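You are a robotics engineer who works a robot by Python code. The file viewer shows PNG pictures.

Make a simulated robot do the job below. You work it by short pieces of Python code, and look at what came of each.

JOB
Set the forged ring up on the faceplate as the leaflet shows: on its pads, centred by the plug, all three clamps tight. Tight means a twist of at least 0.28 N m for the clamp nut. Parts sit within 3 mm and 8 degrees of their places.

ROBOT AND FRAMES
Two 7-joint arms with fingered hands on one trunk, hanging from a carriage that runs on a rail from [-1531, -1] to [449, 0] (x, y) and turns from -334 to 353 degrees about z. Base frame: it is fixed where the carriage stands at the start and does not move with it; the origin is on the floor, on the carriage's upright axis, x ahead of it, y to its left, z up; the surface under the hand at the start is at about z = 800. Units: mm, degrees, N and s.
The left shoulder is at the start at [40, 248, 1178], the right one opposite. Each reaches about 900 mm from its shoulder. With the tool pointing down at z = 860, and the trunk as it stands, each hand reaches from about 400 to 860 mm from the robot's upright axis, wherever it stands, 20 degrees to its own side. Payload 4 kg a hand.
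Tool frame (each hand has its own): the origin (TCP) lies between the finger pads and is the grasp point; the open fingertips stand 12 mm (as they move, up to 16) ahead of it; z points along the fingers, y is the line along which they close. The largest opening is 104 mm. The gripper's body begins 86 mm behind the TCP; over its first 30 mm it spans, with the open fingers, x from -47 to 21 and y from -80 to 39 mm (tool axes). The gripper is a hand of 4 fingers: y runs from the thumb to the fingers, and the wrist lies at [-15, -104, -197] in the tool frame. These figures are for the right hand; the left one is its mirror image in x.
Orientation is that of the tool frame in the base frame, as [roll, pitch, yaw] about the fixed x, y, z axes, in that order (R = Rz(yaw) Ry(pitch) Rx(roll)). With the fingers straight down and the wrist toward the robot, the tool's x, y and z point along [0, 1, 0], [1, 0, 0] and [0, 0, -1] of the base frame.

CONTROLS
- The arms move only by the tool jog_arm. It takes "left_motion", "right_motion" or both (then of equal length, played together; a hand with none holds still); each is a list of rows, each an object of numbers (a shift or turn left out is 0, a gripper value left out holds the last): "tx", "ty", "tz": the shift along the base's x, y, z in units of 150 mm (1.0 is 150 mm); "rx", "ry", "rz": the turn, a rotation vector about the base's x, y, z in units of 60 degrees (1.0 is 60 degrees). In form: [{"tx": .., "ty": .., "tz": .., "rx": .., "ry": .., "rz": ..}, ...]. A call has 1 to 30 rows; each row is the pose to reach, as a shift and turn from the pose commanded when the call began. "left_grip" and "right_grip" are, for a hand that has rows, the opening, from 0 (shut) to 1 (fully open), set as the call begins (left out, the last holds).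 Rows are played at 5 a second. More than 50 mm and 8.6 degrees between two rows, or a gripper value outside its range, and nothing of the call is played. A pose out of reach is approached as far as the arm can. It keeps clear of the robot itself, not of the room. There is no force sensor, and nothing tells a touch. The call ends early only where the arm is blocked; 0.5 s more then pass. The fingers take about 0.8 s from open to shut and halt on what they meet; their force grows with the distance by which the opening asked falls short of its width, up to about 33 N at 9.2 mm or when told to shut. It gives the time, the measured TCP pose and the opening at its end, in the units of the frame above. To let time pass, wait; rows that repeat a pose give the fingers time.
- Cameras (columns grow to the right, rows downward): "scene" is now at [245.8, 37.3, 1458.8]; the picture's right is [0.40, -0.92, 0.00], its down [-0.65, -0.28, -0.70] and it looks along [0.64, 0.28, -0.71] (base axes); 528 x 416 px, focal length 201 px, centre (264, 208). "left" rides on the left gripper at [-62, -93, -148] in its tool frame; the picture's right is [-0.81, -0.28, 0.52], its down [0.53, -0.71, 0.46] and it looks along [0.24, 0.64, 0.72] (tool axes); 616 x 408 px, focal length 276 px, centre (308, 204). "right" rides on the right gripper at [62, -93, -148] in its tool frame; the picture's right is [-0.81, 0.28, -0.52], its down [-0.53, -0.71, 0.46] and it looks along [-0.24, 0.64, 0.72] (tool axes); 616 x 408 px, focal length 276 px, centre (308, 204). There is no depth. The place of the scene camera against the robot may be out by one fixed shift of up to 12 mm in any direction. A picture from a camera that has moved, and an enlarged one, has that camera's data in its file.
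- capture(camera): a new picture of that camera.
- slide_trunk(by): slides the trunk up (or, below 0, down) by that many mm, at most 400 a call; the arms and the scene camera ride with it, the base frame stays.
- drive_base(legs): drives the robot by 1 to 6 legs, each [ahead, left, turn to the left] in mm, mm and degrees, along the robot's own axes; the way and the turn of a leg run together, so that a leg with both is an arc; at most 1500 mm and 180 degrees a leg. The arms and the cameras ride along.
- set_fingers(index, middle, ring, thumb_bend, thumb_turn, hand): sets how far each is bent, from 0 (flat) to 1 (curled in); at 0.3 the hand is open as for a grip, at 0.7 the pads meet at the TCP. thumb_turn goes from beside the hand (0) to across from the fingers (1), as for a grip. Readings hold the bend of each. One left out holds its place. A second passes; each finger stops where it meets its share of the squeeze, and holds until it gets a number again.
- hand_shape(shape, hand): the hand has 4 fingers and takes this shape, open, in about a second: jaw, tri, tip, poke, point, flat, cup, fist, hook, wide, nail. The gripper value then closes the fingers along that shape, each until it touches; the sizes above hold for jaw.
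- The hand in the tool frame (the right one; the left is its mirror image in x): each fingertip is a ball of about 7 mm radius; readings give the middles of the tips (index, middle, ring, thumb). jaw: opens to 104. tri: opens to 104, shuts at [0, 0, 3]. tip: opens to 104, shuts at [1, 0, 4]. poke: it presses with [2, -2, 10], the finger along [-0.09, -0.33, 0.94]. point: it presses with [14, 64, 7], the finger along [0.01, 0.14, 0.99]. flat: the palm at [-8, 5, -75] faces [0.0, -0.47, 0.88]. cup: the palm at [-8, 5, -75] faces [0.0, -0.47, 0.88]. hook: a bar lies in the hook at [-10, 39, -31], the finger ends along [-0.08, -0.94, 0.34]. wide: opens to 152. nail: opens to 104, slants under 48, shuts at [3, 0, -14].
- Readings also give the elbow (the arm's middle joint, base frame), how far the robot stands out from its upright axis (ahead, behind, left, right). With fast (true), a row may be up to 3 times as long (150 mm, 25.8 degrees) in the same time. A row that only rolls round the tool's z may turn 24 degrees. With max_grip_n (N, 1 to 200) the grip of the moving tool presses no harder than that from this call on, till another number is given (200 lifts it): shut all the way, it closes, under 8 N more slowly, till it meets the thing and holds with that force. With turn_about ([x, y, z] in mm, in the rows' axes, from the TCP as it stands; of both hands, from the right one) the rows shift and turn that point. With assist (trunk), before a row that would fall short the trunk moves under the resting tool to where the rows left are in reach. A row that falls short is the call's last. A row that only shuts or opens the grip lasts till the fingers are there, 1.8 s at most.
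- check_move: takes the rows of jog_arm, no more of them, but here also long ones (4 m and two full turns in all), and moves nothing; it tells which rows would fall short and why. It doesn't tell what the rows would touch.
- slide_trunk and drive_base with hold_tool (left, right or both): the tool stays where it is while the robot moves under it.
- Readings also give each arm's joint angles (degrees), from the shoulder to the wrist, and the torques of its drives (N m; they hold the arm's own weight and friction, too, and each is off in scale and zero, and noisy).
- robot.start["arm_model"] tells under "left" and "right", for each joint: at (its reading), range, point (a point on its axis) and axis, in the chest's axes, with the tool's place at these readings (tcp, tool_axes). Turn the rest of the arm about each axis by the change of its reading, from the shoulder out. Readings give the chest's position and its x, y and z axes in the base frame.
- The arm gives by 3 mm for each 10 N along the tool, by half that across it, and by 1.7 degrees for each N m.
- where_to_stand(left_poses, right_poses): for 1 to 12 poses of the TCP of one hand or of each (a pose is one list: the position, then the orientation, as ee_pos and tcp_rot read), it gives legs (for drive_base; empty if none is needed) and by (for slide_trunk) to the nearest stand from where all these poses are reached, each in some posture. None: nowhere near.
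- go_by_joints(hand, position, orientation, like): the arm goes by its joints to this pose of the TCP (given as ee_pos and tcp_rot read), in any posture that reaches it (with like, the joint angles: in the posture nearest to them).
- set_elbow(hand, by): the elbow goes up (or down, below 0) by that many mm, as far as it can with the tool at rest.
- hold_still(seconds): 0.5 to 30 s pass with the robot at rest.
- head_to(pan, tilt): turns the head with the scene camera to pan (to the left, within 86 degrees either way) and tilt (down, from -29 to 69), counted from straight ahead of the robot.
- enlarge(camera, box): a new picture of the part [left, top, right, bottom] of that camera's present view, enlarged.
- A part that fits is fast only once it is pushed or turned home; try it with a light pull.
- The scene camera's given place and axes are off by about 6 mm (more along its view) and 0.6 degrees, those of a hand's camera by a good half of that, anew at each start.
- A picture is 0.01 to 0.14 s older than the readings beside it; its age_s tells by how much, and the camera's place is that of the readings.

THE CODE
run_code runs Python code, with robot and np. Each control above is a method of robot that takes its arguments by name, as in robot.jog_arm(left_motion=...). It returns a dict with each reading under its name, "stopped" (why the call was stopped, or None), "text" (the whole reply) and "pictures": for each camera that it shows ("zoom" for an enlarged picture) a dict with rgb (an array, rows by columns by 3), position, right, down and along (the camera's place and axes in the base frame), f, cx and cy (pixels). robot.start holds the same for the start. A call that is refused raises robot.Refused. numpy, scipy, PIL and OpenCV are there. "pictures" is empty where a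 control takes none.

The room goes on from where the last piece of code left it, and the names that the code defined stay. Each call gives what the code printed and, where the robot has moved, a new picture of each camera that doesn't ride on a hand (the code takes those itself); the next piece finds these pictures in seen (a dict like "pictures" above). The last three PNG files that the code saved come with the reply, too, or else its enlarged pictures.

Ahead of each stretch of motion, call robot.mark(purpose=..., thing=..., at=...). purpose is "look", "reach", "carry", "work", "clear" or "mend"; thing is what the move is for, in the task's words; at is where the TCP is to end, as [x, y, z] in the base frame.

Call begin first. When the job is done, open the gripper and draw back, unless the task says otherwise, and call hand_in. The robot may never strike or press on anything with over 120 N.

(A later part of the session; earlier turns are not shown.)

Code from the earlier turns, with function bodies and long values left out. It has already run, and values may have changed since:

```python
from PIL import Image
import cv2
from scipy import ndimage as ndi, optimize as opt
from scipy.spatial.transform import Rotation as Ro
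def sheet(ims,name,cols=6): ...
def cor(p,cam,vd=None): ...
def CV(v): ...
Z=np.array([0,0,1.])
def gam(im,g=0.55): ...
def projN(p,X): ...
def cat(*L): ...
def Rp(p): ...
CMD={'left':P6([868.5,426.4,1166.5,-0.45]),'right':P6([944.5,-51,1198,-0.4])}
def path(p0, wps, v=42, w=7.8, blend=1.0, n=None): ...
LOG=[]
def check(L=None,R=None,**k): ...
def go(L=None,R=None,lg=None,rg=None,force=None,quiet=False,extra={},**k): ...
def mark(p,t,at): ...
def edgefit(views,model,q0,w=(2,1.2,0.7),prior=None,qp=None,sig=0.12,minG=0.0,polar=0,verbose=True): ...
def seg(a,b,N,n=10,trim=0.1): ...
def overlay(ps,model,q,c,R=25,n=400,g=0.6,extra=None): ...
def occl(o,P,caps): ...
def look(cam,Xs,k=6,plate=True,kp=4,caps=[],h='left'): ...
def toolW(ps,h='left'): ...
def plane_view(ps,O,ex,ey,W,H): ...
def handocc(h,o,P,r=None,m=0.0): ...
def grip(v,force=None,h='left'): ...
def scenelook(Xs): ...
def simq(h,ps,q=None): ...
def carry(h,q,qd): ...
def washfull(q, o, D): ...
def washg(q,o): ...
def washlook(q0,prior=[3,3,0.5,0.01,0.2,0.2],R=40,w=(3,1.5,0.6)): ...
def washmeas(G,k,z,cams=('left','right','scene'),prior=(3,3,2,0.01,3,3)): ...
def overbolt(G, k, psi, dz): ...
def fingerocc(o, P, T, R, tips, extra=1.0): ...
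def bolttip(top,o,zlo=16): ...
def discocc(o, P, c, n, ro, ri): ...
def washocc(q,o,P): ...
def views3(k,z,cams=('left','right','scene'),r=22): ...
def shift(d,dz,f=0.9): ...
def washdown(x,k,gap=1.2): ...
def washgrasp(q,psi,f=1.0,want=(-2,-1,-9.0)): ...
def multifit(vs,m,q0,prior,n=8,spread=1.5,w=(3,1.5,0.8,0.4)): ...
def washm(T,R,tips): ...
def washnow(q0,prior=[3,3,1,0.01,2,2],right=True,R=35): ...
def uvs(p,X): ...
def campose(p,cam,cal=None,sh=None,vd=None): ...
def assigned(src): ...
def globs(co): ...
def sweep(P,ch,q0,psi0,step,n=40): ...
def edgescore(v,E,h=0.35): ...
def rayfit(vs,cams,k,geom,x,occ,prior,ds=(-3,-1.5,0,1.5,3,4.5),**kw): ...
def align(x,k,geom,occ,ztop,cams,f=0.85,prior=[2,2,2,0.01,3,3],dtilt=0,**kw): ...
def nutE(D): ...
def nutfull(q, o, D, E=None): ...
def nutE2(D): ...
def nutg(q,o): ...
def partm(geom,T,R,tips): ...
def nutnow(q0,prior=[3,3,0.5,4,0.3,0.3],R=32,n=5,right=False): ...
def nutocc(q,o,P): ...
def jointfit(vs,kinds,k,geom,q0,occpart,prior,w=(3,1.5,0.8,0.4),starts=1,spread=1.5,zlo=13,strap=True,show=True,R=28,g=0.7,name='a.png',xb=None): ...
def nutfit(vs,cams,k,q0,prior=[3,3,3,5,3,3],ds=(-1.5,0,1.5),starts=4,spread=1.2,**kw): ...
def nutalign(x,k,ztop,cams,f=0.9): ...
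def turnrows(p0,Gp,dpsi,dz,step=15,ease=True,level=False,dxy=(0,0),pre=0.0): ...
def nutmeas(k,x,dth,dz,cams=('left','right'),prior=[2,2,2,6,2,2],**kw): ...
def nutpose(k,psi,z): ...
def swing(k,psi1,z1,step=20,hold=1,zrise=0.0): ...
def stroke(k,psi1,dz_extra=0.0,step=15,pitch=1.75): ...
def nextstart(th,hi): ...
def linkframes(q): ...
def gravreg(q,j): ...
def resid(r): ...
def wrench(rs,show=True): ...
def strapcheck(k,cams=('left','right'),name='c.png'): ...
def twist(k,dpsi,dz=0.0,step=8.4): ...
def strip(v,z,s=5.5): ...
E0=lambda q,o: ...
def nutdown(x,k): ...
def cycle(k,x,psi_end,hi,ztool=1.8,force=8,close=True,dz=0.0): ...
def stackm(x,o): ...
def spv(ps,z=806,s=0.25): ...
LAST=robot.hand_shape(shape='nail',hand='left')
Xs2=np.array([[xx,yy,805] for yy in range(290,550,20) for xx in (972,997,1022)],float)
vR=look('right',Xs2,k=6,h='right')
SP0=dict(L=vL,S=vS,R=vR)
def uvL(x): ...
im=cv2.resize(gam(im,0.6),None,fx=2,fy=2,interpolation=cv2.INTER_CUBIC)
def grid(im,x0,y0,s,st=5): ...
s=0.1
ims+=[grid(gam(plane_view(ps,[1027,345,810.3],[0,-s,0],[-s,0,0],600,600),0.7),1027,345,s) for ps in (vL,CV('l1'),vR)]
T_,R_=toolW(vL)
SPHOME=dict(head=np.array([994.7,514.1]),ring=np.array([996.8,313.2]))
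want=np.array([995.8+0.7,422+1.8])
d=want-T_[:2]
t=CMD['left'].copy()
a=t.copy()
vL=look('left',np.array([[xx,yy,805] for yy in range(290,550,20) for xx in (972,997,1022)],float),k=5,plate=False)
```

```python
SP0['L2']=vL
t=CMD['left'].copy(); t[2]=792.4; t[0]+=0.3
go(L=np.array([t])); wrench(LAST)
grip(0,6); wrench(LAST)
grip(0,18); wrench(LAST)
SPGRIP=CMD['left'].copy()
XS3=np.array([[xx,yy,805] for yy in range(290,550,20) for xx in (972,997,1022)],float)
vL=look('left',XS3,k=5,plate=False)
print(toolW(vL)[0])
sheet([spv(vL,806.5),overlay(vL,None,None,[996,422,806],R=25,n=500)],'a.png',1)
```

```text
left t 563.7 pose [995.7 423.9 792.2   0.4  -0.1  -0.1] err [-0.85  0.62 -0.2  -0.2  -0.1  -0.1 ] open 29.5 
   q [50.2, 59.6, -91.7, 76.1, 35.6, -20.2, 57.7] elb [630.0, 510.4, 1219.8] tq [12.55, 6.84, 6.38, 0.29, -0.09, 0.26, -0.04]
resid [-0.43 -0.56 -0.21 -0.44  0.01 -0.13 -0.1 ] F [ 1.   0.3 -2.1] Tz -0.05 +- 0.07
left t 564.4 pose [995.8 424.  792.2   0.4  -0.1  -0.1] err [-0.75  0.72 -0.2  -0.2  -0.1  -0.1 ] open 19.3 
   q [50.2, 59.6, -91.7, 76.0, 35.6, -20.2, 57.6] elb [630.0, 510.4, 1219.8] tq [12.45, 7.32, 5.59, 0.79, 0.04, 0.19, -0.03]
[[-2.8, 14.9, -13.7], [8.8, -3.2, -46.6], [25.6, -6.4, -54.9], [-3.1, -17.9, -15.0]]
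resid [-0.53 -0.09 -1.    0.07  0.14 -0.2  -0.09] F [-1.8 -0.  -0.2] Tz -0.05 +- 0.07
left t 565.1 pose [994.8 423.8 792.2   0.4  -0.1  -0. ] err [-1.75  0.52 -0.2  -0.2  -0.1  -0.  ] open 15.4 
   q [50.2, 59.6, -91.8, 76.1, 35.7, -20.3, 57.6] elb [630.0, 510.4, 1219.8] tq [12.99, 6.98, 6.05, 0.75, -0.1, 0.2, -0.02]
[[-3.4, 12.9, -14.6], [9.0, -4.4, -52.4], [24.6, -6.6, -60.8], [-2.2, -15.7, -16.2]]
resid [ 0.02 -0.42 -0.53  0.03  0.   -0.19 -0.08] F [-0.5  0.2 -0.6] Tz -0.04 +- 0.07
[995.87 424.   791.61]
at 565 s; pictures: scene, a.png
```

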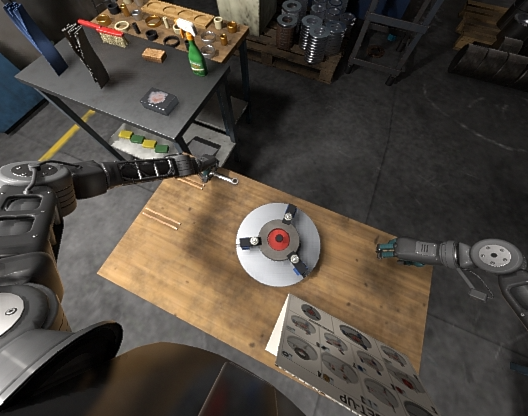

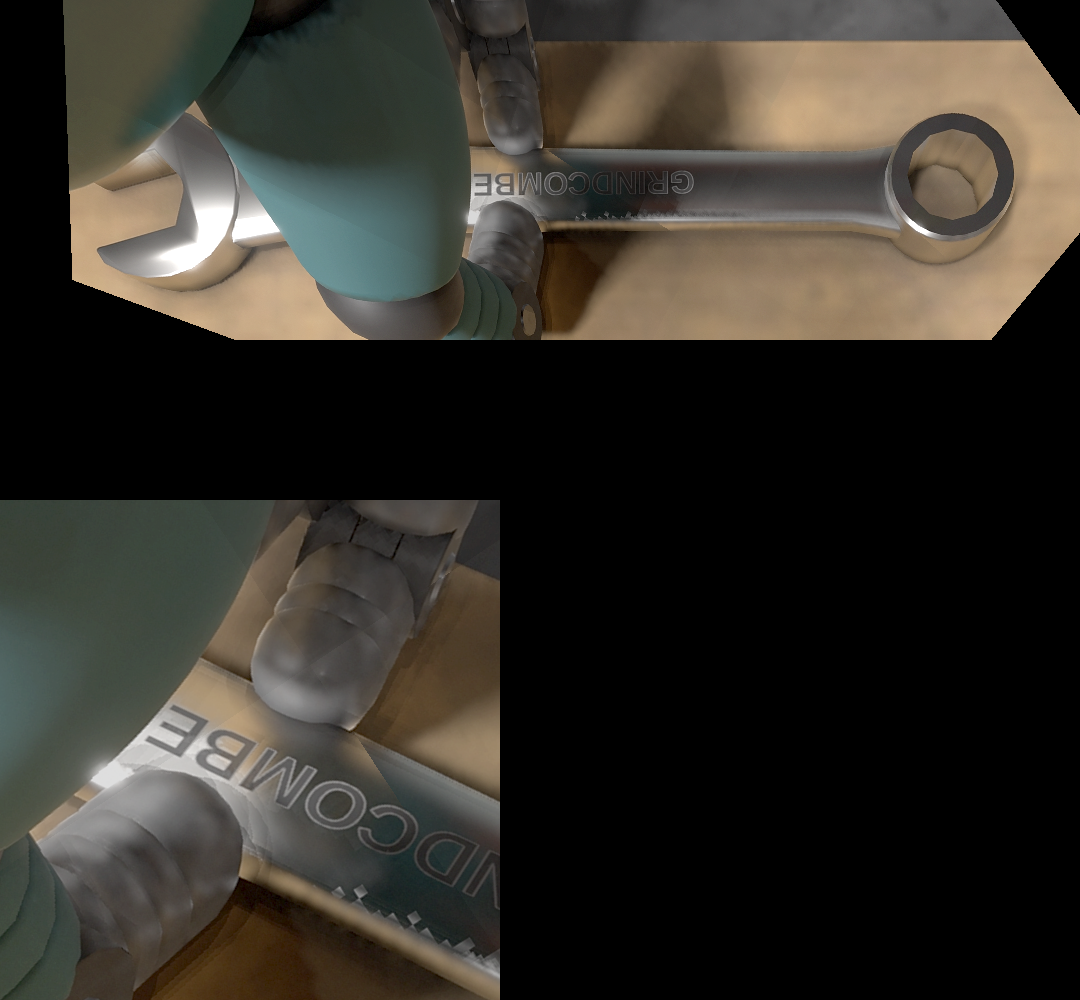

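```python
SP0['L3']=vL
t=CMD['left'].copy()
mark('carry','spanner',t+np.array([0,0,24,0,0,0]))
go(L=np.array([t+np.array([0,0,dz,0,0,0]) for dz in (4,11,18,24)])); print(LAST['left_fingertips']); wrench(LAST)
XS3=np.array([[xx,yy,829] for yy in range(290,550,20) for xx in (972,997,1022)],float)
vL=look('left',XS3,k=6,plate=False)
vR=look('right',XS3,k=6,h='right')
print(toolW(vL)[0])
sheet([spv(vL,830.5),spv(vR,830.5)],'a.png',1)
```

```text
left t 566.4 pose [994.8 424.1 815.6   0.6  -0.    0.1] err [-1.75  0.82 -0.8   0.   -0.    0.1 ] open 11.9 
   q [52.0, 62.3, -91.5, 80.4, 37.5, -23.0, 56.4] elb [627.7, 520.6, 1232.6] tq [14.47, 7.52, 7.51, 0.48, -0.09, 0.58, 0.02]
[[-4.5, 11.1, -15.7], [8.7, -2.7, -58.0], [26.2, -4.1, -65.5], [-1.8, -16.1, -13.6]]
resid [ 1.68  0.25  0.58 -0.35  0.03  0.18 -0.04] F [0.4 0.2 1.7] Tz -0.04 +- 0.07
plate right [817.26  35.75 837.01   0.23   0.17  -0.07] cost 0.38 sd [0.09 0.24 0.19 0.05 0.04 0.04] n 275
[996.59 423.54 816.17]
at 566 s; pictures: scene, a.png
```

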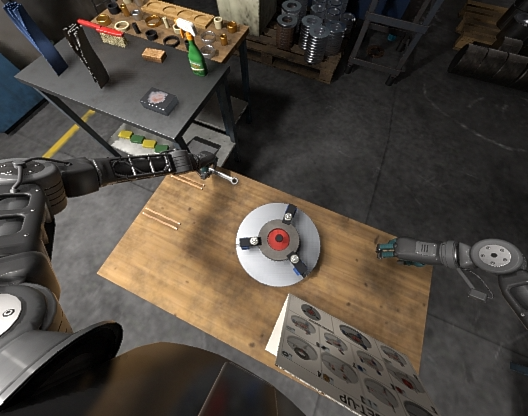

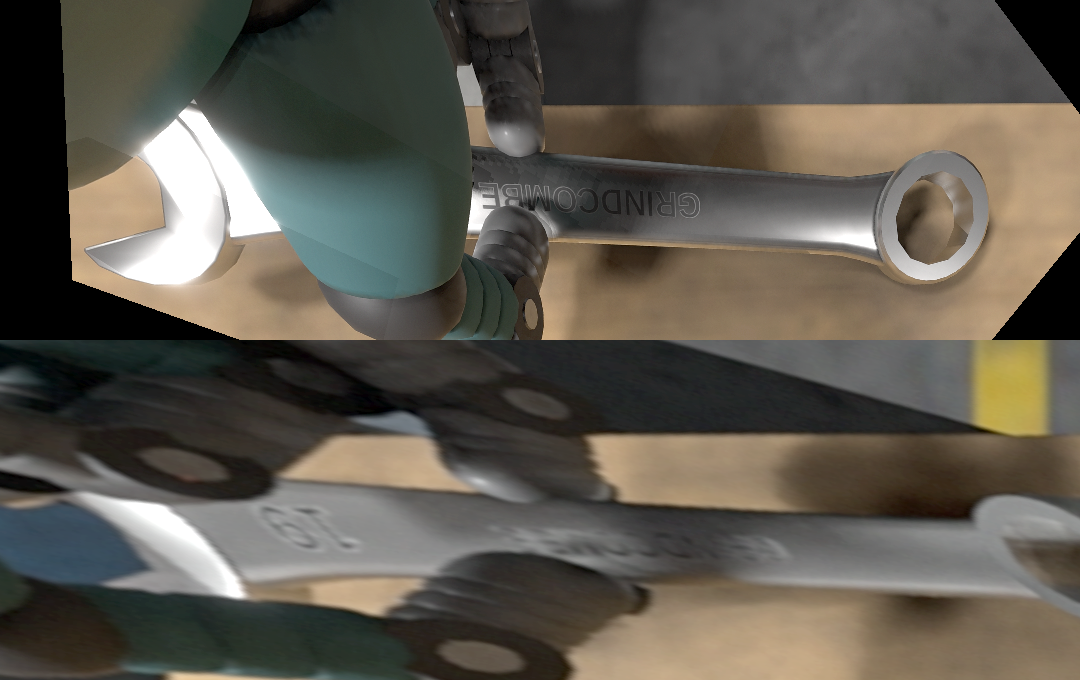

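```python
pr=robot.capture(camera='right')['pictures']['right']
uv=projN(cor(pr,'right'),np.array([[996,420,825.]]))[0]; print(uv)
z=robot.enlarge(camera='right',box=[int(uv[0]-50),int(uv[1]-34),int(uv[0]+50),int(uv[1]+33)])['pictures']['zoom']
Image.fromarray(cv2.resize(gam(np.asarray(z['rgb'],np.uint8),0.7),None,fx=2,fy=2,interpolation=cv2.INTER_CUBIC)).save('a.png')
sheet([overlay(vL,None,None,[996,422,829],R=25,n=500),overlay(vR,None,None,[996,400,825],R=45,n=500)],'b.png',2)
```

```text
[391.89  83.43]
at 566 s; pictures: a.png, b.png
```

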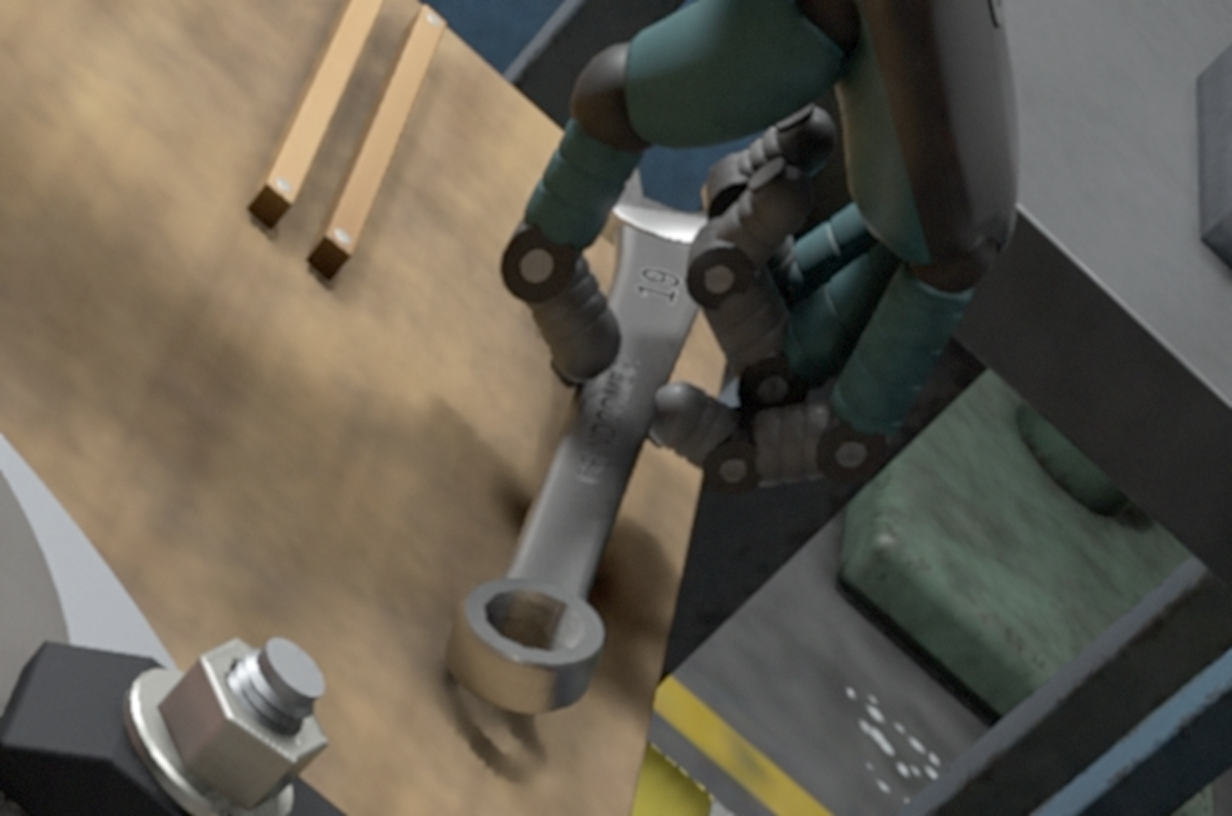

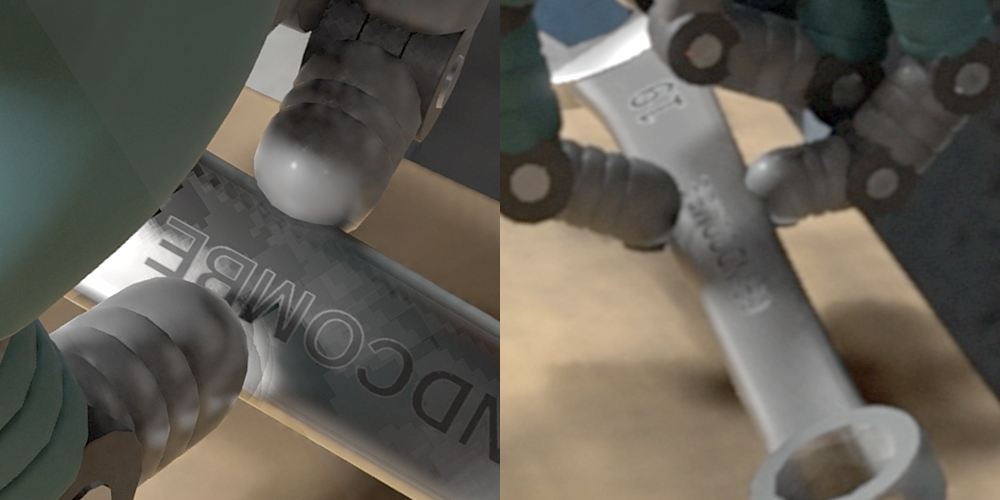

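```python
SPD=dict(L=200.9,hh=3.85,hr=5.5,gap=9.8,ja=15.0,Rh=21.8,Ri=11.1,Ro=15.0,Ro2=15.8,ac=-3.8,at=16.8)
def spR(q): return Ro.from_euler('ZYX',[q[3],q[4],q[5]],degrees=True).as_matrix()   # q: head centre, handle heading, pitch (+ = ring end down), roll
def spang(q,o,D=None,parts='jhrs'):
    D=SPD if D is None else D; R=spR(q); t=np.array(q[:3]); L=[]; U=[]
    ol=R.T@(o-t); top=ol[2]>0
    ja=np.radians(D['ja']); a=np.array([-np.cos(ja),-np.sin(ja),0]); b=np.array([-np.sin(ja),np.cos(ja),0]); hh=D['hh']; g=D['gap']
    def add(e,u): L.append(e); U.append(np.broadcast_to(u,(len(e[0]),)).astype(bool))
    if 'j' in parts:
        for s in (1,-1):
            vis=(ol-s*g*b)@(-s*b)>0
            e=seg(a*D['ac']+s*g*b+Z*hh,a*D['at']+s*g*b+Z*hh,-s*b+Z,12,0.08); add(e,True)
            e=seg(a*D['ac']+s*g*b-Z*hh,a*D['at']+s*g*b-Z*hh,-s*b-Z,12,0.08)
            P=e[0]; k=2*hh/(ol[2]+hh); Q=P+(ol-P)*k   # where the ray leaves the top plane
            add(e,vis&(np.abs(Q@b)<g)&(Q@a>D['ac']-3))
    if 'h' in parts:
        an=np.radians(np.arange(0,360,5.)); n=np.c_[np.cos(an),np.sin(an),0*an]; tt=np.c_[-np.sin(an),np.cos(an),0*an]
        ok=~((n@a>0)&(np.abs(n@b)*D['Rh']<g+3.5))&~((n[:,0]>0)&(np.abs(n[:,1])*D['Rh']<16))
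        fac=((ol-n*D['Rh'])*n).sum(1)>0
        add((n*(D['Rh']-0.3)+Z*(hh-0.3),tt,n+Z),ok&~fac); add((n*(D['Rh']-0.3)-Z*(hh-0.3),tt,n-Z),ok&fac)
    c=np.array([D['L'],0,0]); hr=D['hr']
    if 'r' in parts:
        for i in range(12):
            a0,a1=np.radians(30*i),np.radians(30*i+30); p0=c+D['Ri']*np.array([np.cos(a0),np.sin(a0),0])+Z*hr; p1=c+D['Ri']*np.array([np.cos(a1),np.sin(a1),0])+Z*hr
            add(seg(p0,p1,c+Z*hr-(p0+p1)/2,3,0.22),True)
        an=np.radians(np.arange(0,360,8.)); n=np.c_[np.cos(an),np.sin(an),0*an]; tt=np.c_[-np.sin(an),np.cos(an),0*an]
        fac=((ol-c-n*D['Ro2'])*n).sum(1)>0
        add((c+n*D['Ro']+Z*hr,tt,n+Z),True); add((c+n*(D['Ro2']-0.4)-Z*(hr-0.3),tt,n-Z),fac&~((n[:,0]<0)&(np.abs(n[:,1])<0.8)))
    P,Tn,N=cat(*L); return P@R.T+t,Tn@R.T,N@R.T,np.concatenate(U)
def spm(views_occ=True,parts='jhr',D=None,caps=[]):
    cch={}; r=LAST
    def m(q,o):
        P,Tn,N,use=spang(q,o,D,parts); key=tuple(np.round(o))+tuple(np.round(q[:6]/2))
        if key not in cch:
            cch[key]=handocc('left',o,P,r)
            if len(caps): cch[key]&=occl(o,P,caps)
        return P,Tn,N,use&cch[key]
    return m
def spshow(vs,m,q,name='a.png',R=30,n=450):
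    Rr=spR(q); ims=[]
    for c in (q[:3],q[:3]+Rr[:,0]*SPD['L']): ims+=[overlay(v,m,q,c,R=R,n=n) for v in vs]
    sheet(ims,name,len(vs))
# model check on the resting spanner
m0=lambda q,o: spang(q,o,None,'jhr')
q0=np.array([994.7,514.1,803.0,-89.4,-0.5,0])
q1=edgefit([SP0['L2']],m0,q0,w=(2,1,0.6),prior=[3,3,3,2,2,2])
spshow([SP0['L'],SP0['L2']],m0,q1,R=28,n=560)
```

```text
fit [993.65 514.05 803.42 -89.14  -0.52   0.55] sd [0.12 0.11 0.14 0.07 0.1  0.23] n [154] med 0.45
at 566 s; pictures: a.png
```

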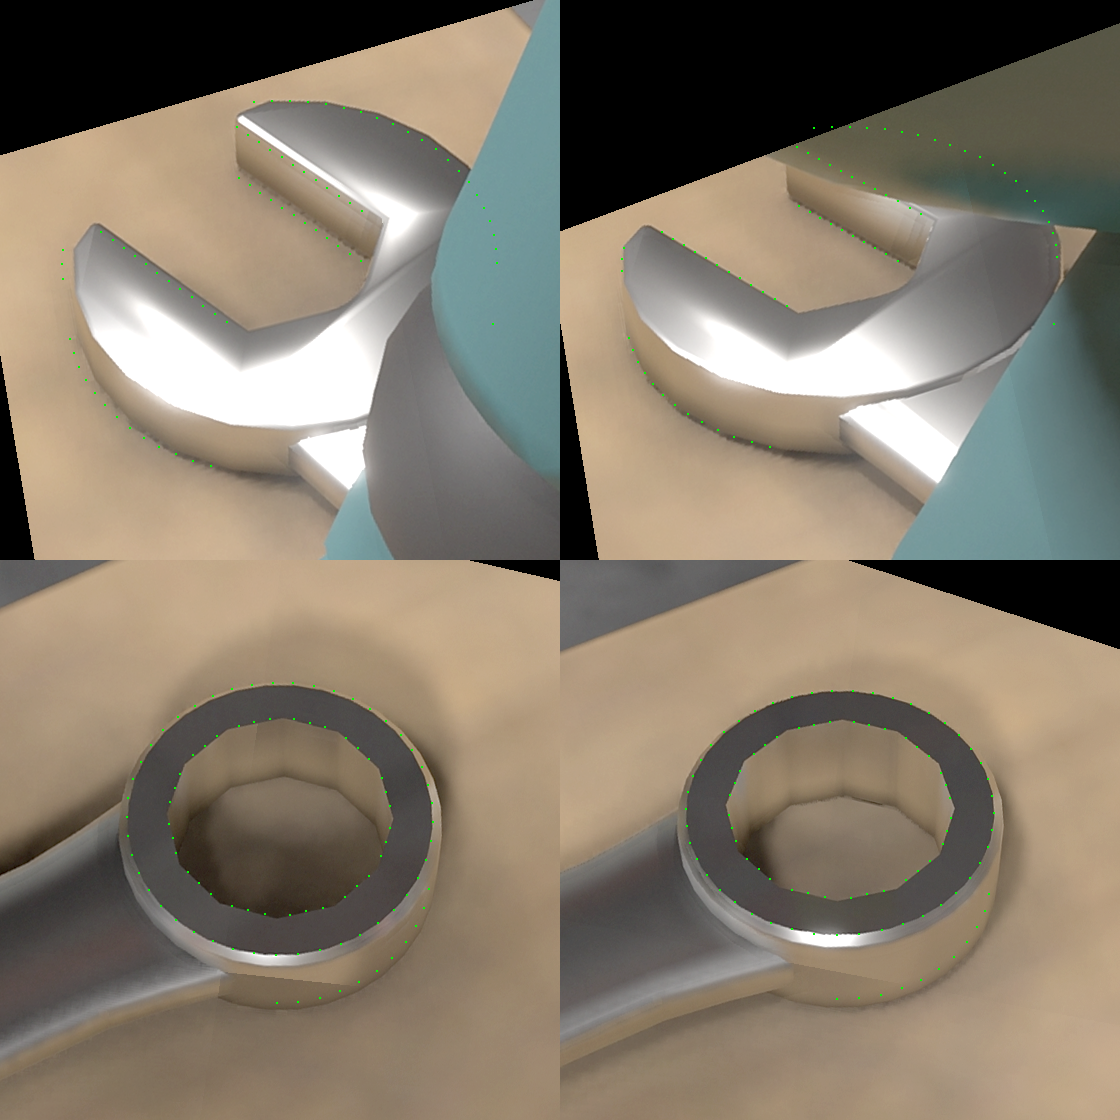

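```python
keys=['L','hh','hr','gap','ja','Rh','Ri','Ro','Ro2']
oL=SP0['L'][0]['position']
def mcal(x,o):
    D=dict(SPD); D.update(zip(keys,x[12:])); first=np.linalg.norm(o-oL)<1
    q=x[:6] if first else x[6:12]
    P,Tn,N,use=spang(q,o,D,'jhr')
    P0=spang(q,o,SPD,'jhr')[0]-q[:3]
    # hide the parts behind the thumb or palm
    hid=(P0[:,1]>-40)&((P0[:,0]>6)&(P0[:,1]<(2 if first else 40)))&(np.arange(len(P))>=(48 if first else 0))
    if not first: hid&=~((np.arange(len(P))>=12)&(np.arange(len(P))<20))
    return P,Tn,N,use&~hid
x0=np.r_[994.7,514.1,803.3,-89.4,-0.5,0,q1,[SPD[k] for k in keys]]
x1=edgefit([SP0['L'],SP0['L2']],mcal,x0,w=(1.5,1,0.6,0.4),prior=[3,3,0.5,2,0.5,0.5]*2+[2,0.5,1,0.5,1,0.5,0.3,0.3,0.5],sig=0.08)
print(dict(zip(keys,x1[12:].round(2))))
ims=[overlay(v,mcal,x1,c,R=25,n=500) for c in ([994,514,804],[997,313,806]) for v in (SP0['L'],SP0['L2'])]
sheet(ims,'a.png',2)
```

```text
fit [994.67 513.26 803.2  -89.41  -0.34   0.09 993.75 513.44 803.54 -89.25  -0.48   0.51 200.11   3.91   6.02   9.86  15.24  22.11  11.12  14.92  16.12] sd [0.19 0.32 0.4  0.13 0.26 0.29 0.21 0.32 0.3  0.14 0.19 0.26 0.44 0.07 0.18 0.06 0.35 0.1  0.07 0.08 0.17] n [157, 130] med 0.18
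{'L': np.float64(200.11), 'hh': np.float64(3.91), 'hr': np.float64(6.02), 'gap': np.float64(9.86), 'ja': np.float64(15.24), 'Rh': np.float64(22.11), 'Ri': np.float64(11.12), 'Ro': np.float64(14.92), 'Ro2': np.float64(16.12)}
at 566 s; pictures: a.png
```

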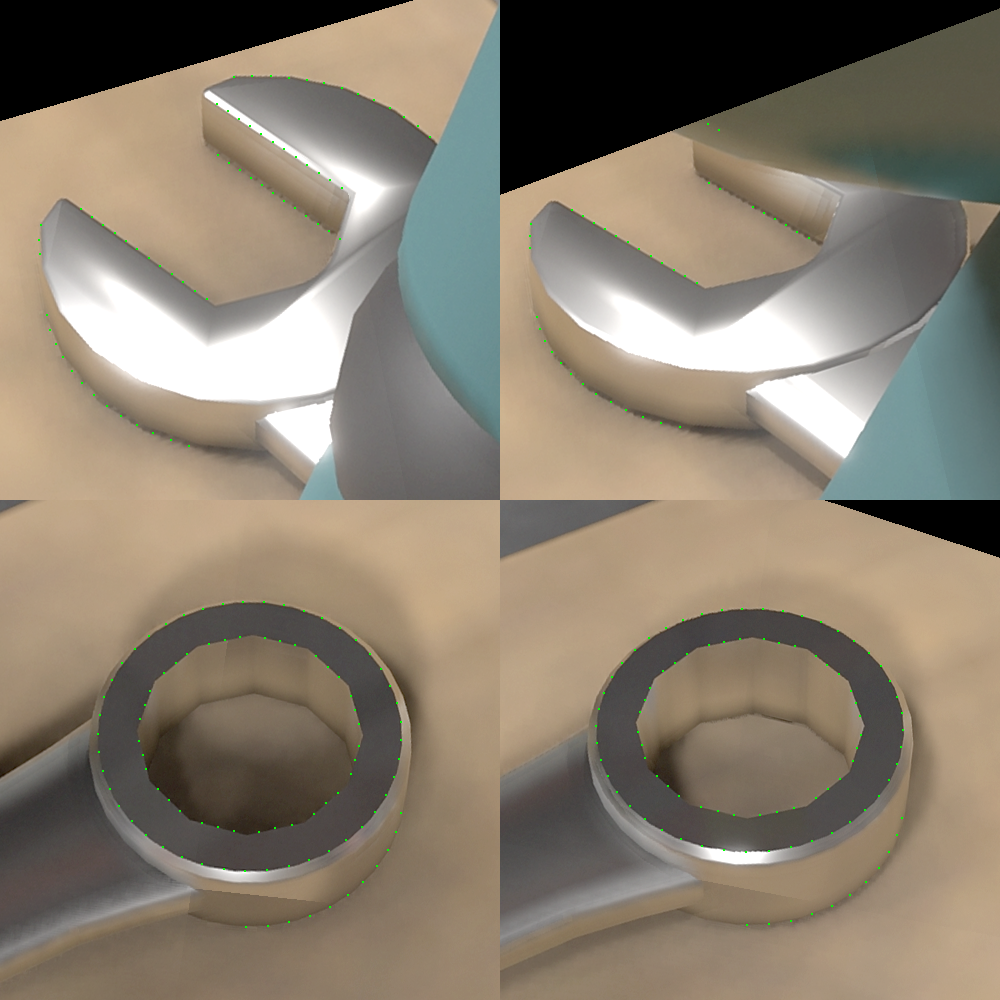

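```python
SPD.update(dict(zip(keys,[float(v) for v in x1[12:]]))); SPD['at']=17.3
SPHOME['q']=x1[:6].copy()
def spfit(vs,q0,prior,m=None,spread=(1,1,1,1,3,3),n=14,w=(4,2.5,1.5,0.8,0.5)):
    m=spm() if m is None else m; res=[]
    for s in range(n):
        xs=np.array(q0,float)+(np.random.randn(6)*spread if s else 0)
        if s:  # keep the grip point, not the head, still
            xs[:3]+=(spR(q0)[:,0]-spR(xs)[:,0])*92
        try: x=edgefit(vs,m,xs,w=w,prior=prior,qp=np.array(q0,float),verbose=False)
        except Exception as e: continue
        sc=np.mean([edgescore(v,m(x,v[0]['position'])) for v in vs])
        res.append((edgefit.cost-sc,sc,edgefit.cost,x,edgefit.sd.copy()))
    res.sort(key=lambda r:r[0])
    for r in res[:3]: print('score %.2f cost %.2f'%(r[1],r[2]),r[3].round(2),r[4].round(2))
    return res[0][3]
# hand-picked points to start from (left plane view z=830.5, right plane view z=830.5)
def ray(v,i,j,z): 
    X=np.array([1040-0.25*j,550-0.25*i,z]); o=v[0]['position']; return o,(X-o)/np.linalg.norm(X-o)
ja=np.radians(SPD['ja']); a_=np.array([-np.cos(ja),-np.sin(ja),0]); b_=np.array([-np.sin(ja),np.cos(ja),0])
obs=[(ray(vL,932,217,830.5),[SPD['L'],0,SPD['hr']]),(ray(vL,86,250,830.5),a_*17.3-b_*9.86+Z*3.9),(ray(vL,164,227,830.5),a_*-3.8-b_*9.86+Z*3.9),
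     (ray(vL,590,200,830.5),[108.5,0,2.8]),(ray(vR,640,545-340,830.5),[108.5,0,2.8])]
def rs(q):
    out=[]
    for (o,d),P in obs:
        X=q[:3]+spR(q)@np.array(P)-o; out+=list(X-d*(X@d))
    return out
s=opt.least_squares(rs,[995,514,845,-90,10,0]); print(s.x,np.abs(s.fun).max())
q=spfit([vL],s.x,[10,10,10,10,10,10],n=8)
spshow([vL,vR],spm(),q)
print('ring centre',q[:3]+spR(q)[:,0]*SPD['L'])
```

```text
[990.13 511.79 836.88 -87.9    6.94  39.86] 0.6685590328521585
score 2.76 cost 0.83 [991.61 511.79 833.49 -88.96   5.97  24.83] [0.14 0.13 0.27 0.08 0.13 0.58]
score 2.76 cost 0.83 [991.61 511.79 833.49 -88.96   5.97  24.83] [0.14 0.13 0.27 0.08 0.13 0.58]
score 2.75 cost 0.86 [991.61 511.79 833.47 -88.96   5.96  24.83] [0.15 0.13 0.27 0.08 0.13 0.58]
ring centre [995.23 312.81 812.68]
at 566 s; pictures: a.png
```

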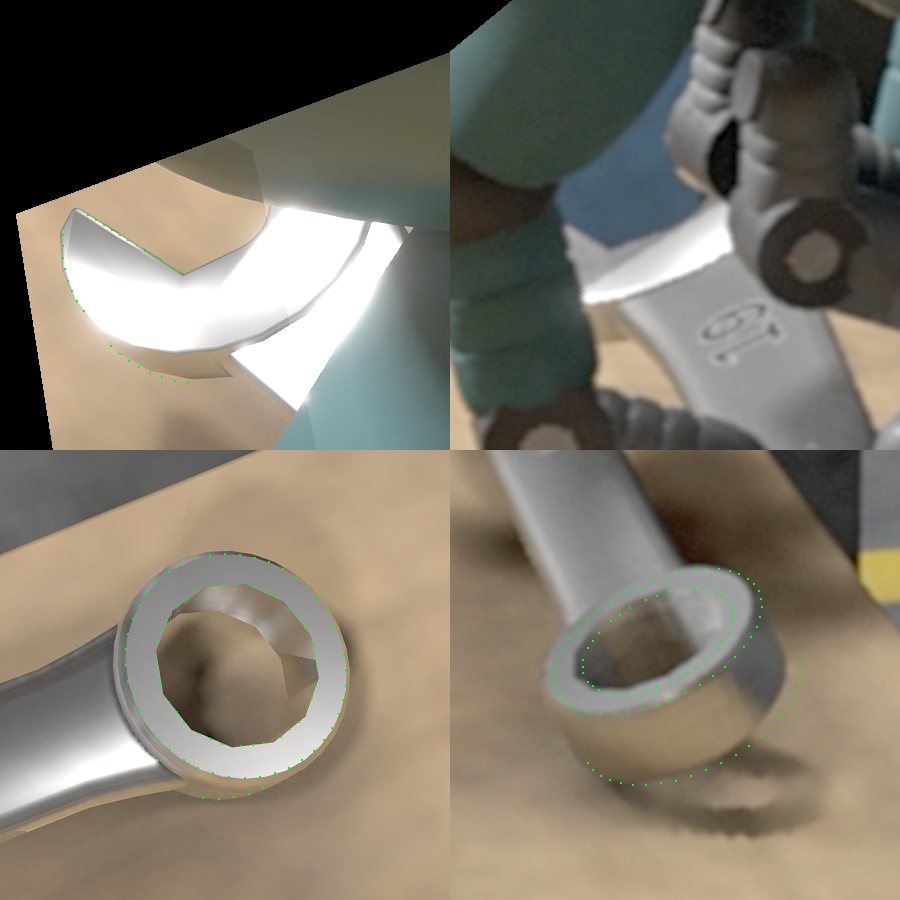

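```python
QNOW=q.copy()
Xs4=np.array([[xx,yy,805] for yy in range(400,680,30) for xx in range(860,1030,30)],float)
vS=scenelook(Xs4); vR2=look('right',Xs4,k=6,h='right'); vL2=look('left',Xs4,k=3,plate=False)
s=0.35
def top(ps,z=808): return grid(gam(plane_view(ps,[1040,680,z],[0,-s,0],[-s,0,0],int(300/s),int(190/s)),0.7),1040,680,s,10)
sheet([top(vS),top(vR2),top(vL2),top(CV('l1'))],'a.png',2)
n=0
for c_,r in LOG:
    if r.get('left_shape') in('tri','jaw') and 12<r['left_opening']<34:
        n+=1
        if n%3==0: print(r['time_s'],r['left_shape'],c_['left'].round(1)[2:],r['left_opening'],r['left_fingertips'])
```

```text
plate scene [819.86  36.06 833.47   0.17   0.01   0.08] cost 0.19 sd [0.19 0.14 0.44 0.09 0.14 0.13] n 144
plate right [817.26  35.74 837.     0.24   0.17  -0.07] cost 0.37 sd [0.09 0.24 0.19 0.05 0.04 0.04] n 275
64.3 tri [849.3 -65.    0.    0. ] 16.1 [[-9.8, 14.1, 4.0], [8.3, 15.2, 3.7], [25.3, -6.2, -55.7], [0.1, -14.8, 2.9]]
81.7 tri [ 849.3 -125.    -1.2    1.2] 18.8 [[-8.4, 14.7, 4.3], [7.6, 14.2, 4.0], [25.3, -5.0, -64.1], [-0.5, -17.9, 3.5]]
92.8 tri [846.5 -40.    0.1   0.1] 18.6 [[-7.7, 15.2, 4.3], [8.9, 15.1, 2.8], [25.6, -3.9, -65.7], [0.4, -16.5, 2.5]]
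107.1 tri [847.8  82.    0.6  -0.6] 16.5 [[-8.5, 14.7, 3.7], [8.8, 15.3, 4.6], [25.5, -4.5, -64.8], [-0.1, -18.1, 3.1]]
135.8 tri [932.2 -90.  -10.    0. ] 23.0 [[-7.5, 20.5, 4.1], [9.1, 20.0, 3.9], [25.5, -4.2, -66.3], [0.5, -24.8, 3.6]]
165.7 tri [ 838.3 -137.3    0.    -0. ] 32.4 [[-9.0, 23.4, 4.2], [8.4, 23.9, 4.5], [25.3, -6.7, -60.3], [0.0, -23.7, 2.6]]
179.2 tri [ 851.2 -158.9    8.7  -22.2] 28.5 [[-8.4, 23.0, 3.6], [8.5, 23.0, 3.7], [24.6, -4.0, -65.7], [-0.7, -24.5, 3.4]]
185.8 tri [867.7 -90.    0.5  -0.5] 28.1 [[-8.6, 21.9, 4.0], [8.9, 22.6, 3.9], [25.1, -4.6, -66.2], [-0.2, -25.4, 2.8]]
199.2 tri [856.7  61.4   7.2  13.2] 28.9 [[-8.7, 21.8, 3.5], [8.4, 22.5, 3.8], [26.4, -5.3, -65.7], [-0.1, -24.8, 3.3]]
215.3 tri [822.3 -44.5  32.1 -31.5] 19.6 [[-8.6, 16.3, 3.6], [8.6, 16.1, 4.8], [25.5, -7.0, -60.4], [0.2, -20.6, 1.5]]
222.9 tri [860.1 -56.9 -22.8  38.3] 18.5 [[-10.4, 14.9, 3.8], [7.6, 16.1, 3.9], [24.9, -4.1, -66.5], [-1.5, -21.3, 3.6]]
238.7 tri [811.8  58.2   0.    0. ] 27.4 [[-8.9, 20.5, 4.8], [9.3, 18.9, 3.7], [24.4, -6.7, -55.3], [-0.1, -24.2, 3.5]]
244.0 tri [913.4  29.9   0.4  -0.9] 19.5 [[-7.5, 17.2, 4.6], [10.0, 16.2, 3.8], [25.3, -5.3, -64.5], [0.6, -21.4, 3.1]]
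255.3 tri [825.8 -75.9  -2.9  -0.7] 26.4 [[-7.5, 20.3, 3.6], [9.2, 19.5, 2.4], [25.1, -3.5, -65.9], [-0.7, -19.1, 2.1]]
260.6 tri [889.  -95.7  -0.9   1.2] 27.2 [[-7.5, 20.3, 3.6], [9.3, 17.7, 1.8], [25.1, -3.5, -65.9], [-2.8, -20.4, 1.8]]
274.0 tri [912.3 329.3   1.7  -0.5] 20.9 [[-9.1, 16.5, 3.2], [8.8, 17.1, 3.9], [24.7, -3.9, -65.8], [1.5, -22.1, 3.3]]
at 566 s; pictures: a.png
```

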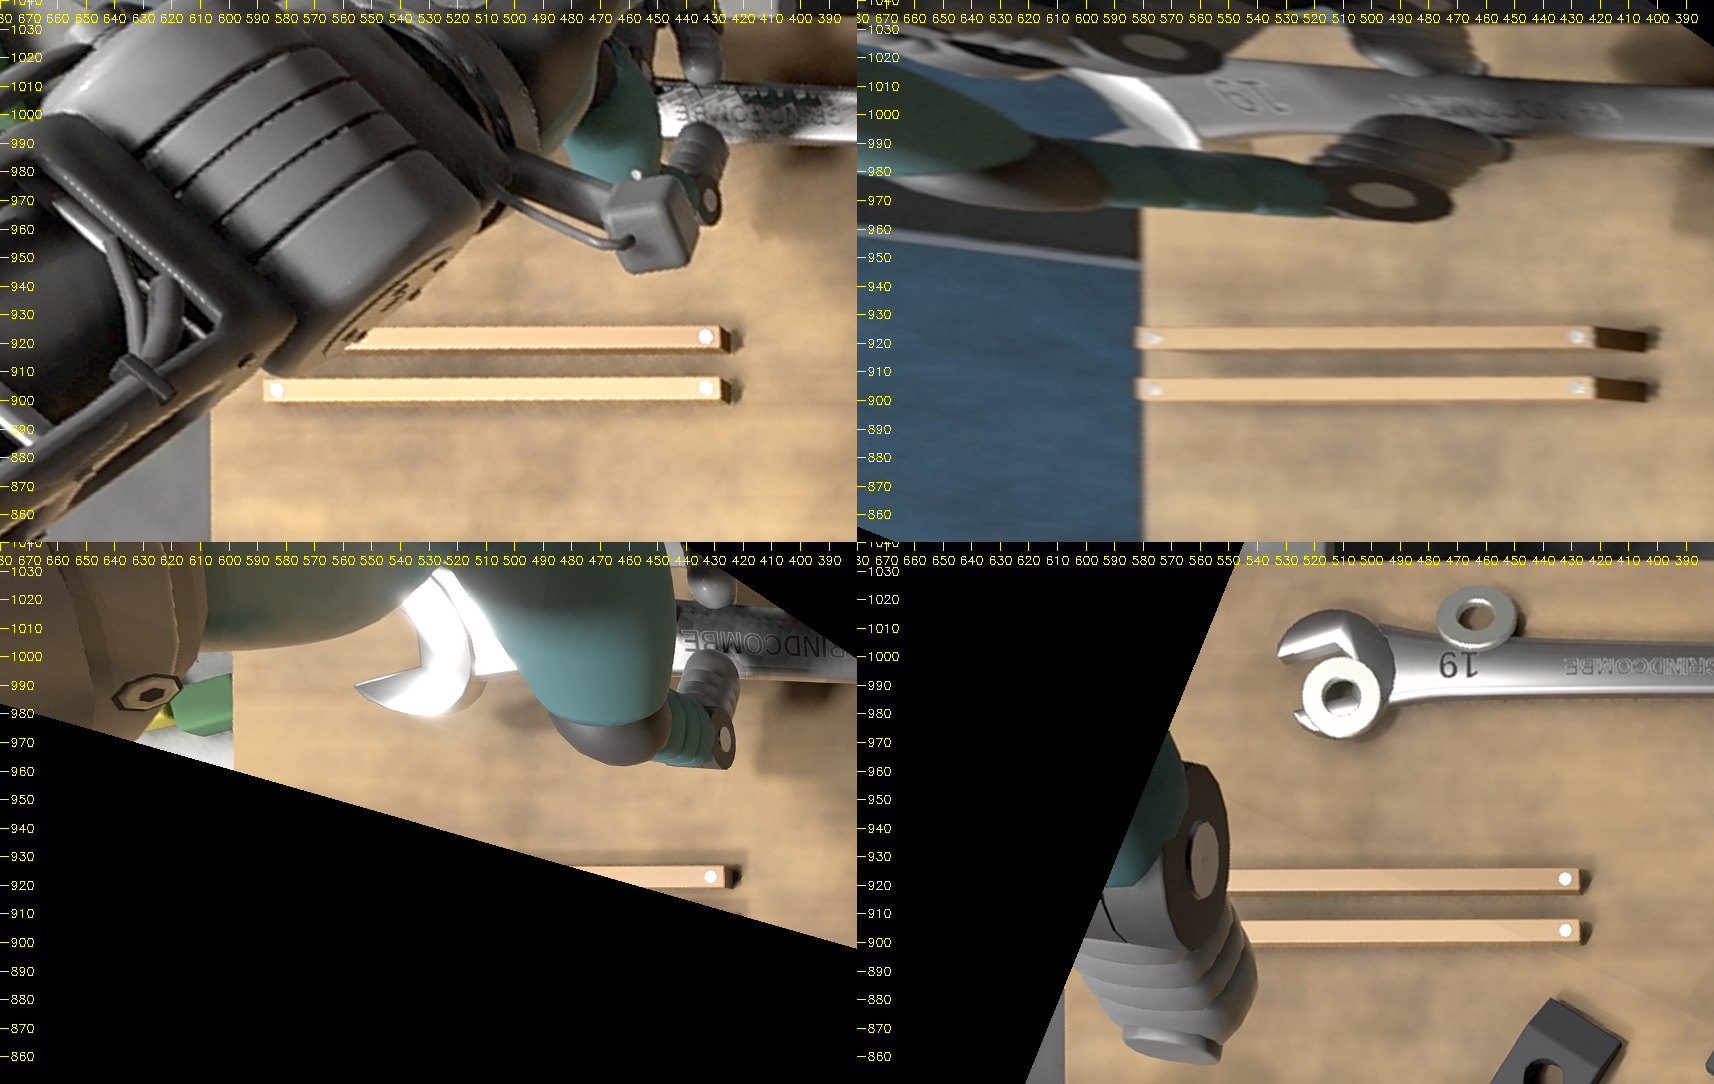

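```python
c=CMD['left'].copy()
t=c+np.array([913-QNOW[0],437-QNOW[1],0,0,0,0]); t2=t.copy(); t2[2]=802.0
ps=path(c,[(t,20),(t2,5)])
np.set_printoptions(precision=1)
print(np.c_[ps[:,:4],simq('left',ps)]); check(L=ps)
np.set_printoptions(precision=2)
```

```text
[[ 993.   419.9  816.4    0.6   52.1   61.9  -91.3   81.    36.8  -23.6   56.6    0.   623.3  519.6 1230.3]
 [ 983.2  410.6  816.4    0.6   50.5   62.8  -90.    84.    33.1  -25.2   59.9    0.   617.2  522.4 1229.7]
 [ 969.8  397.8  816.4    0.6   48.4   63.9  -88.7   87.8   28.6  -27.3   64.     0.   609.8  525.7 1229. ]
 [ 956.4  385.1  816.4    0.6   46.6   64.8  -87.6   91.3   24.6  -29.4   67.6    0.   603.3  528.3 1228.3]
 [ 943.1  372.4  816.4    0.6   44.9   65.5  -86.8   94.7   21.   -31.5   70.9    0.   597.6  530.4 1227.6]
 [ 929.8  359.8  816.4    0.6   43.3   66.1  -86.2   97.8   17.8  -33.6   73.9    0.   592.7  532.  1226.7]
 [ 920.7  351.1  814.9    0.6   42.1   66.3  -85.9   99.7   15.5  -35.    75.9    0.   589.9  532.4 1225.1]
 [ 917.9  348.5  811.2    0.6   41.5   65.9  -85.8   99.7   14.5  -35.2   76.8    0.   589.8  531.6 1222.8]
 [ 917.9  348.5  806.6    0.6   41.1   65.4  -85.8   98.9   13.9  -34.8   77.2    0.   590.6  530.1 1220.2]
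 [ 917.9  348.5  803.2    0.6   40.8   65.1  -85.8   98.3   13.5  -34.6   77.5    0.   591.3  529.  1218.3]
 [ 917.9  348.5  802.     0.6   40.7   64.9  -85.8   98.1   13.3  -34.5   77.6    0.   591.5  528.7 1217.6]]
{'left': 11} every row is in reach
left fingertips at the last pose, as now bent (base frame): [[929.0, 345.0, 817.0], [915.0, 357.0, 859.0], [914.0, 374.0, 866.0], [902.0, 346.0, 814.0]]
at 566 s; pictures: scene
```

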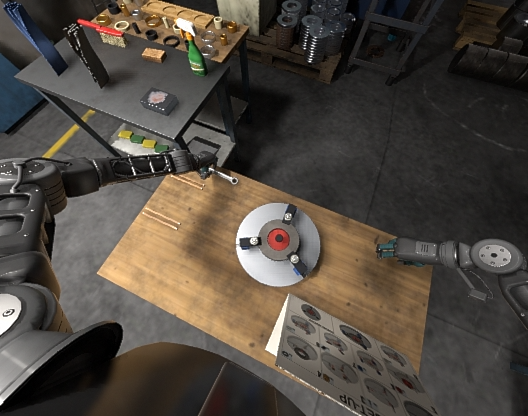

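```python
mark('mend','spanner (rolled in the pinch; rest it on the strips to grip it anew)',t2)
t1=t.copy(); t1[2]=811
go(L=[(t,18),(t1,5)]); print(LAST['left_fingertips']); wrench(LAST)
def sppts(q,m=26):
    R=spR(q); return np.array([q[:3]+R@[u,v,0] for u in range(-28,225,18) for v in(-m,0,m)])
def spmove(q,c0,c1):
    Rm=Rp(c1)@Rp(c0).T; P=c1[:3]+Rm@(q[:3]-c0[:3]); e=Ro.from_matrix(Rm@spR(q)).as_euler('ZYX',degrees=True)
    e[0]=q[3]+(c1[3]-c0[3])+(e[0]-q[3]-(c1[3]-c0[3])+180)%360-180
    return np.r_[P,e]
q=spmove(QNOW,c,CMD['left']); q[4]-=2.8; q[2]-=4.5
vL=look('left',sppts(q),k=6,plate=False)
q=spfit([vL],q,[10,10,10,10,10,10],n=12,spread=(1,1,1,1,2,4))
spshow([vL],spm(),q); print('ring centre',q[:3]+spR(q)[:,0]*SPD['L'],toolW(vL)[0])
```

```text
left t 568.9 pose [917.8 349.1 811.4   0.6   0.   -0. ] err [-0.14  0.62  0.4   0.    0.   -0.  ] open 10.9 
   q [39.6, 66.6, -84.0, 100.0, 14.3, -35.1, 76.8] elb [592.2, 533.4, 1222.0] tq [10.13, 7.82, 7.18, 2.47, -0.48, 0.25, 0.12]
[[-2.9, 12.1, -14.7], [9.6, -3.3, -58.8], [26.2, -4.1, -65.5], [-1.7, -15.4, -13.7]]
resid [-0.1  -0.38  0.54 -0.04 -0.19  0.06  0.06] F [ 1.7 -0.3 -1. ] Tz 0.03 +- 0.06
score 2.73 cost 0.45 [915.42 437.6  826.6  -89.78   5.23  19.08] [0.15 0.12 0.26 0.08 0.13 0.52]
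score 2.73 cost 0.46 [915.42 437.6  826.59 -89.78   5.23  19.11] [0.15 0.12 0.26 0.08 0.13 0.52]
score 2.73 cost 0.49 [915.42 437.61 826.61 -89.78   5.23  19.1 ] [0.15 0.12 0.26 0.08 0.13 0.52]
ring centre [916.18 238.33 808.36] [918.41 349.11 810.88]
at 569 s; pictures: scene, a.png
```

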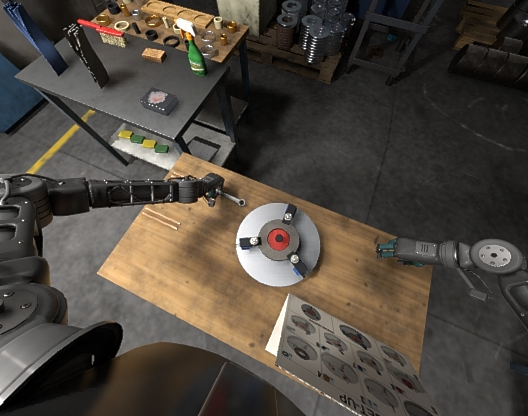

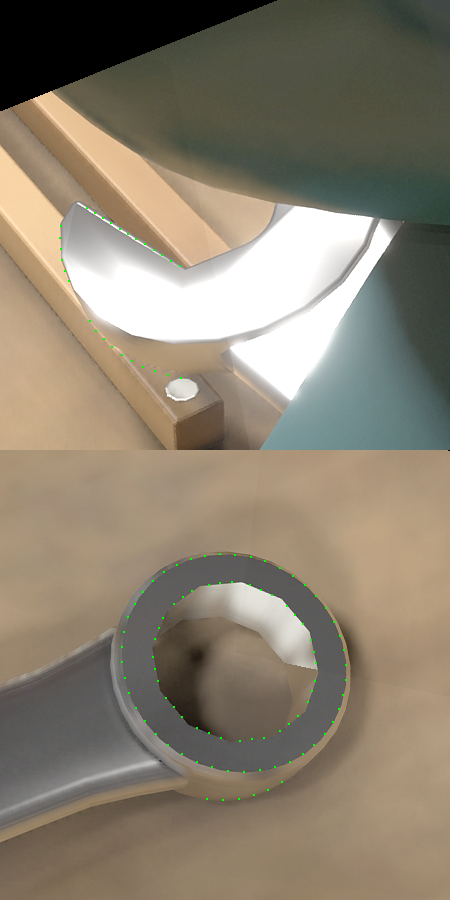

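```python
t=CMD['left'].copy(); t[0]-=1.5; t[2]=801.2
go(L=[(t,4)]); wrench(LAST); print(LAST['left_fingertips'])
grip(32/104,8); wrench(LAST)
q=np.array([913.5,437.6,810.3,-89.8,1.4,0])
vL=look('left',sppts(q),k=6,plate=False)
q=spfit([vL],q,[10,10,10,10,10,10],n=8,spread=(1,1,1,1,1,2))
spshow([vL],spm(),q); print('ring centre',q[:3]+spR(q)[:,0]*SPD['L'],toolW(vL)[0])
```

```text
left t 570.3 pose [915.4 348.9 800.9   0.6  -0.    0.1] err [-1.04  0.42 -0.3   0.   -0.    0.1 ] open 11.9 
   q [38.5, 65.7, -83.8, 98.7, 12.9, -34.5, 77.8] elb [590.0, 531.2, 1219.5] tq [9.87, 8.62, 5.98, 1.82, -0.32, -0.07, -0.05]
resid [-0.34  0.35 -0.55 -0.71 -0.03 -0.24 -0.11] F [ 0.2  1.  -1.5] Tz -0.06 +- 0.06
[[-3.0, 14.0, -12.6], [9.6, -3.3, -58.8], [26.2, -4.1, -65.5], [-2.9, -13.7, -14.7]]
left t 571.6 pose [914.8 350.6 800.    0.6   0.   -0. ] err [-1.64  2.12 -1.2   0.    0.   -0.  ] open 32.1 
   q [38.4, 65.5, -83.7, 98.5, 12.6, -34.5, 77.9] elb [589.1, 532.1, 1216.2] tq [10.42, 8.4, 6.41, 2.62, -0.38, 0.2, 0.02]
[[-1.8, 22.7, -13.9], [8.5, -4.8, -48.5], [24.8, -7.0, -55.8], [-2.2, -23.3, -14.8]]
resid [ 0.18  0.14 -0.12  0.08 -0.09  0.03 -0.04] F [0.  0.1 0.2] Tz -0.06 +- 0.06
score 3.01 cost 0.42 [915.38 437.15 812.17 -89.88   1.92   0.19] [0.13 0.12 0.25 0.08 0.14 0.37]
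score 3.01 cost 0.42 [915.38 437.15 812.17 -89.88   1.92   0.19] [0.13 0.12 0.25 0.08 0.14 0.37]
score 3.01 cost 0.42 [915.38 437.15 812.17 -89.88   1.92   0.19] [0.13 0.12 0.25 0.08 0.14 0.37]
ring centre [915.8  237.16 805.48] [916.33 348.01 801.41]
at 572 s; pictures: scene, a.png
```

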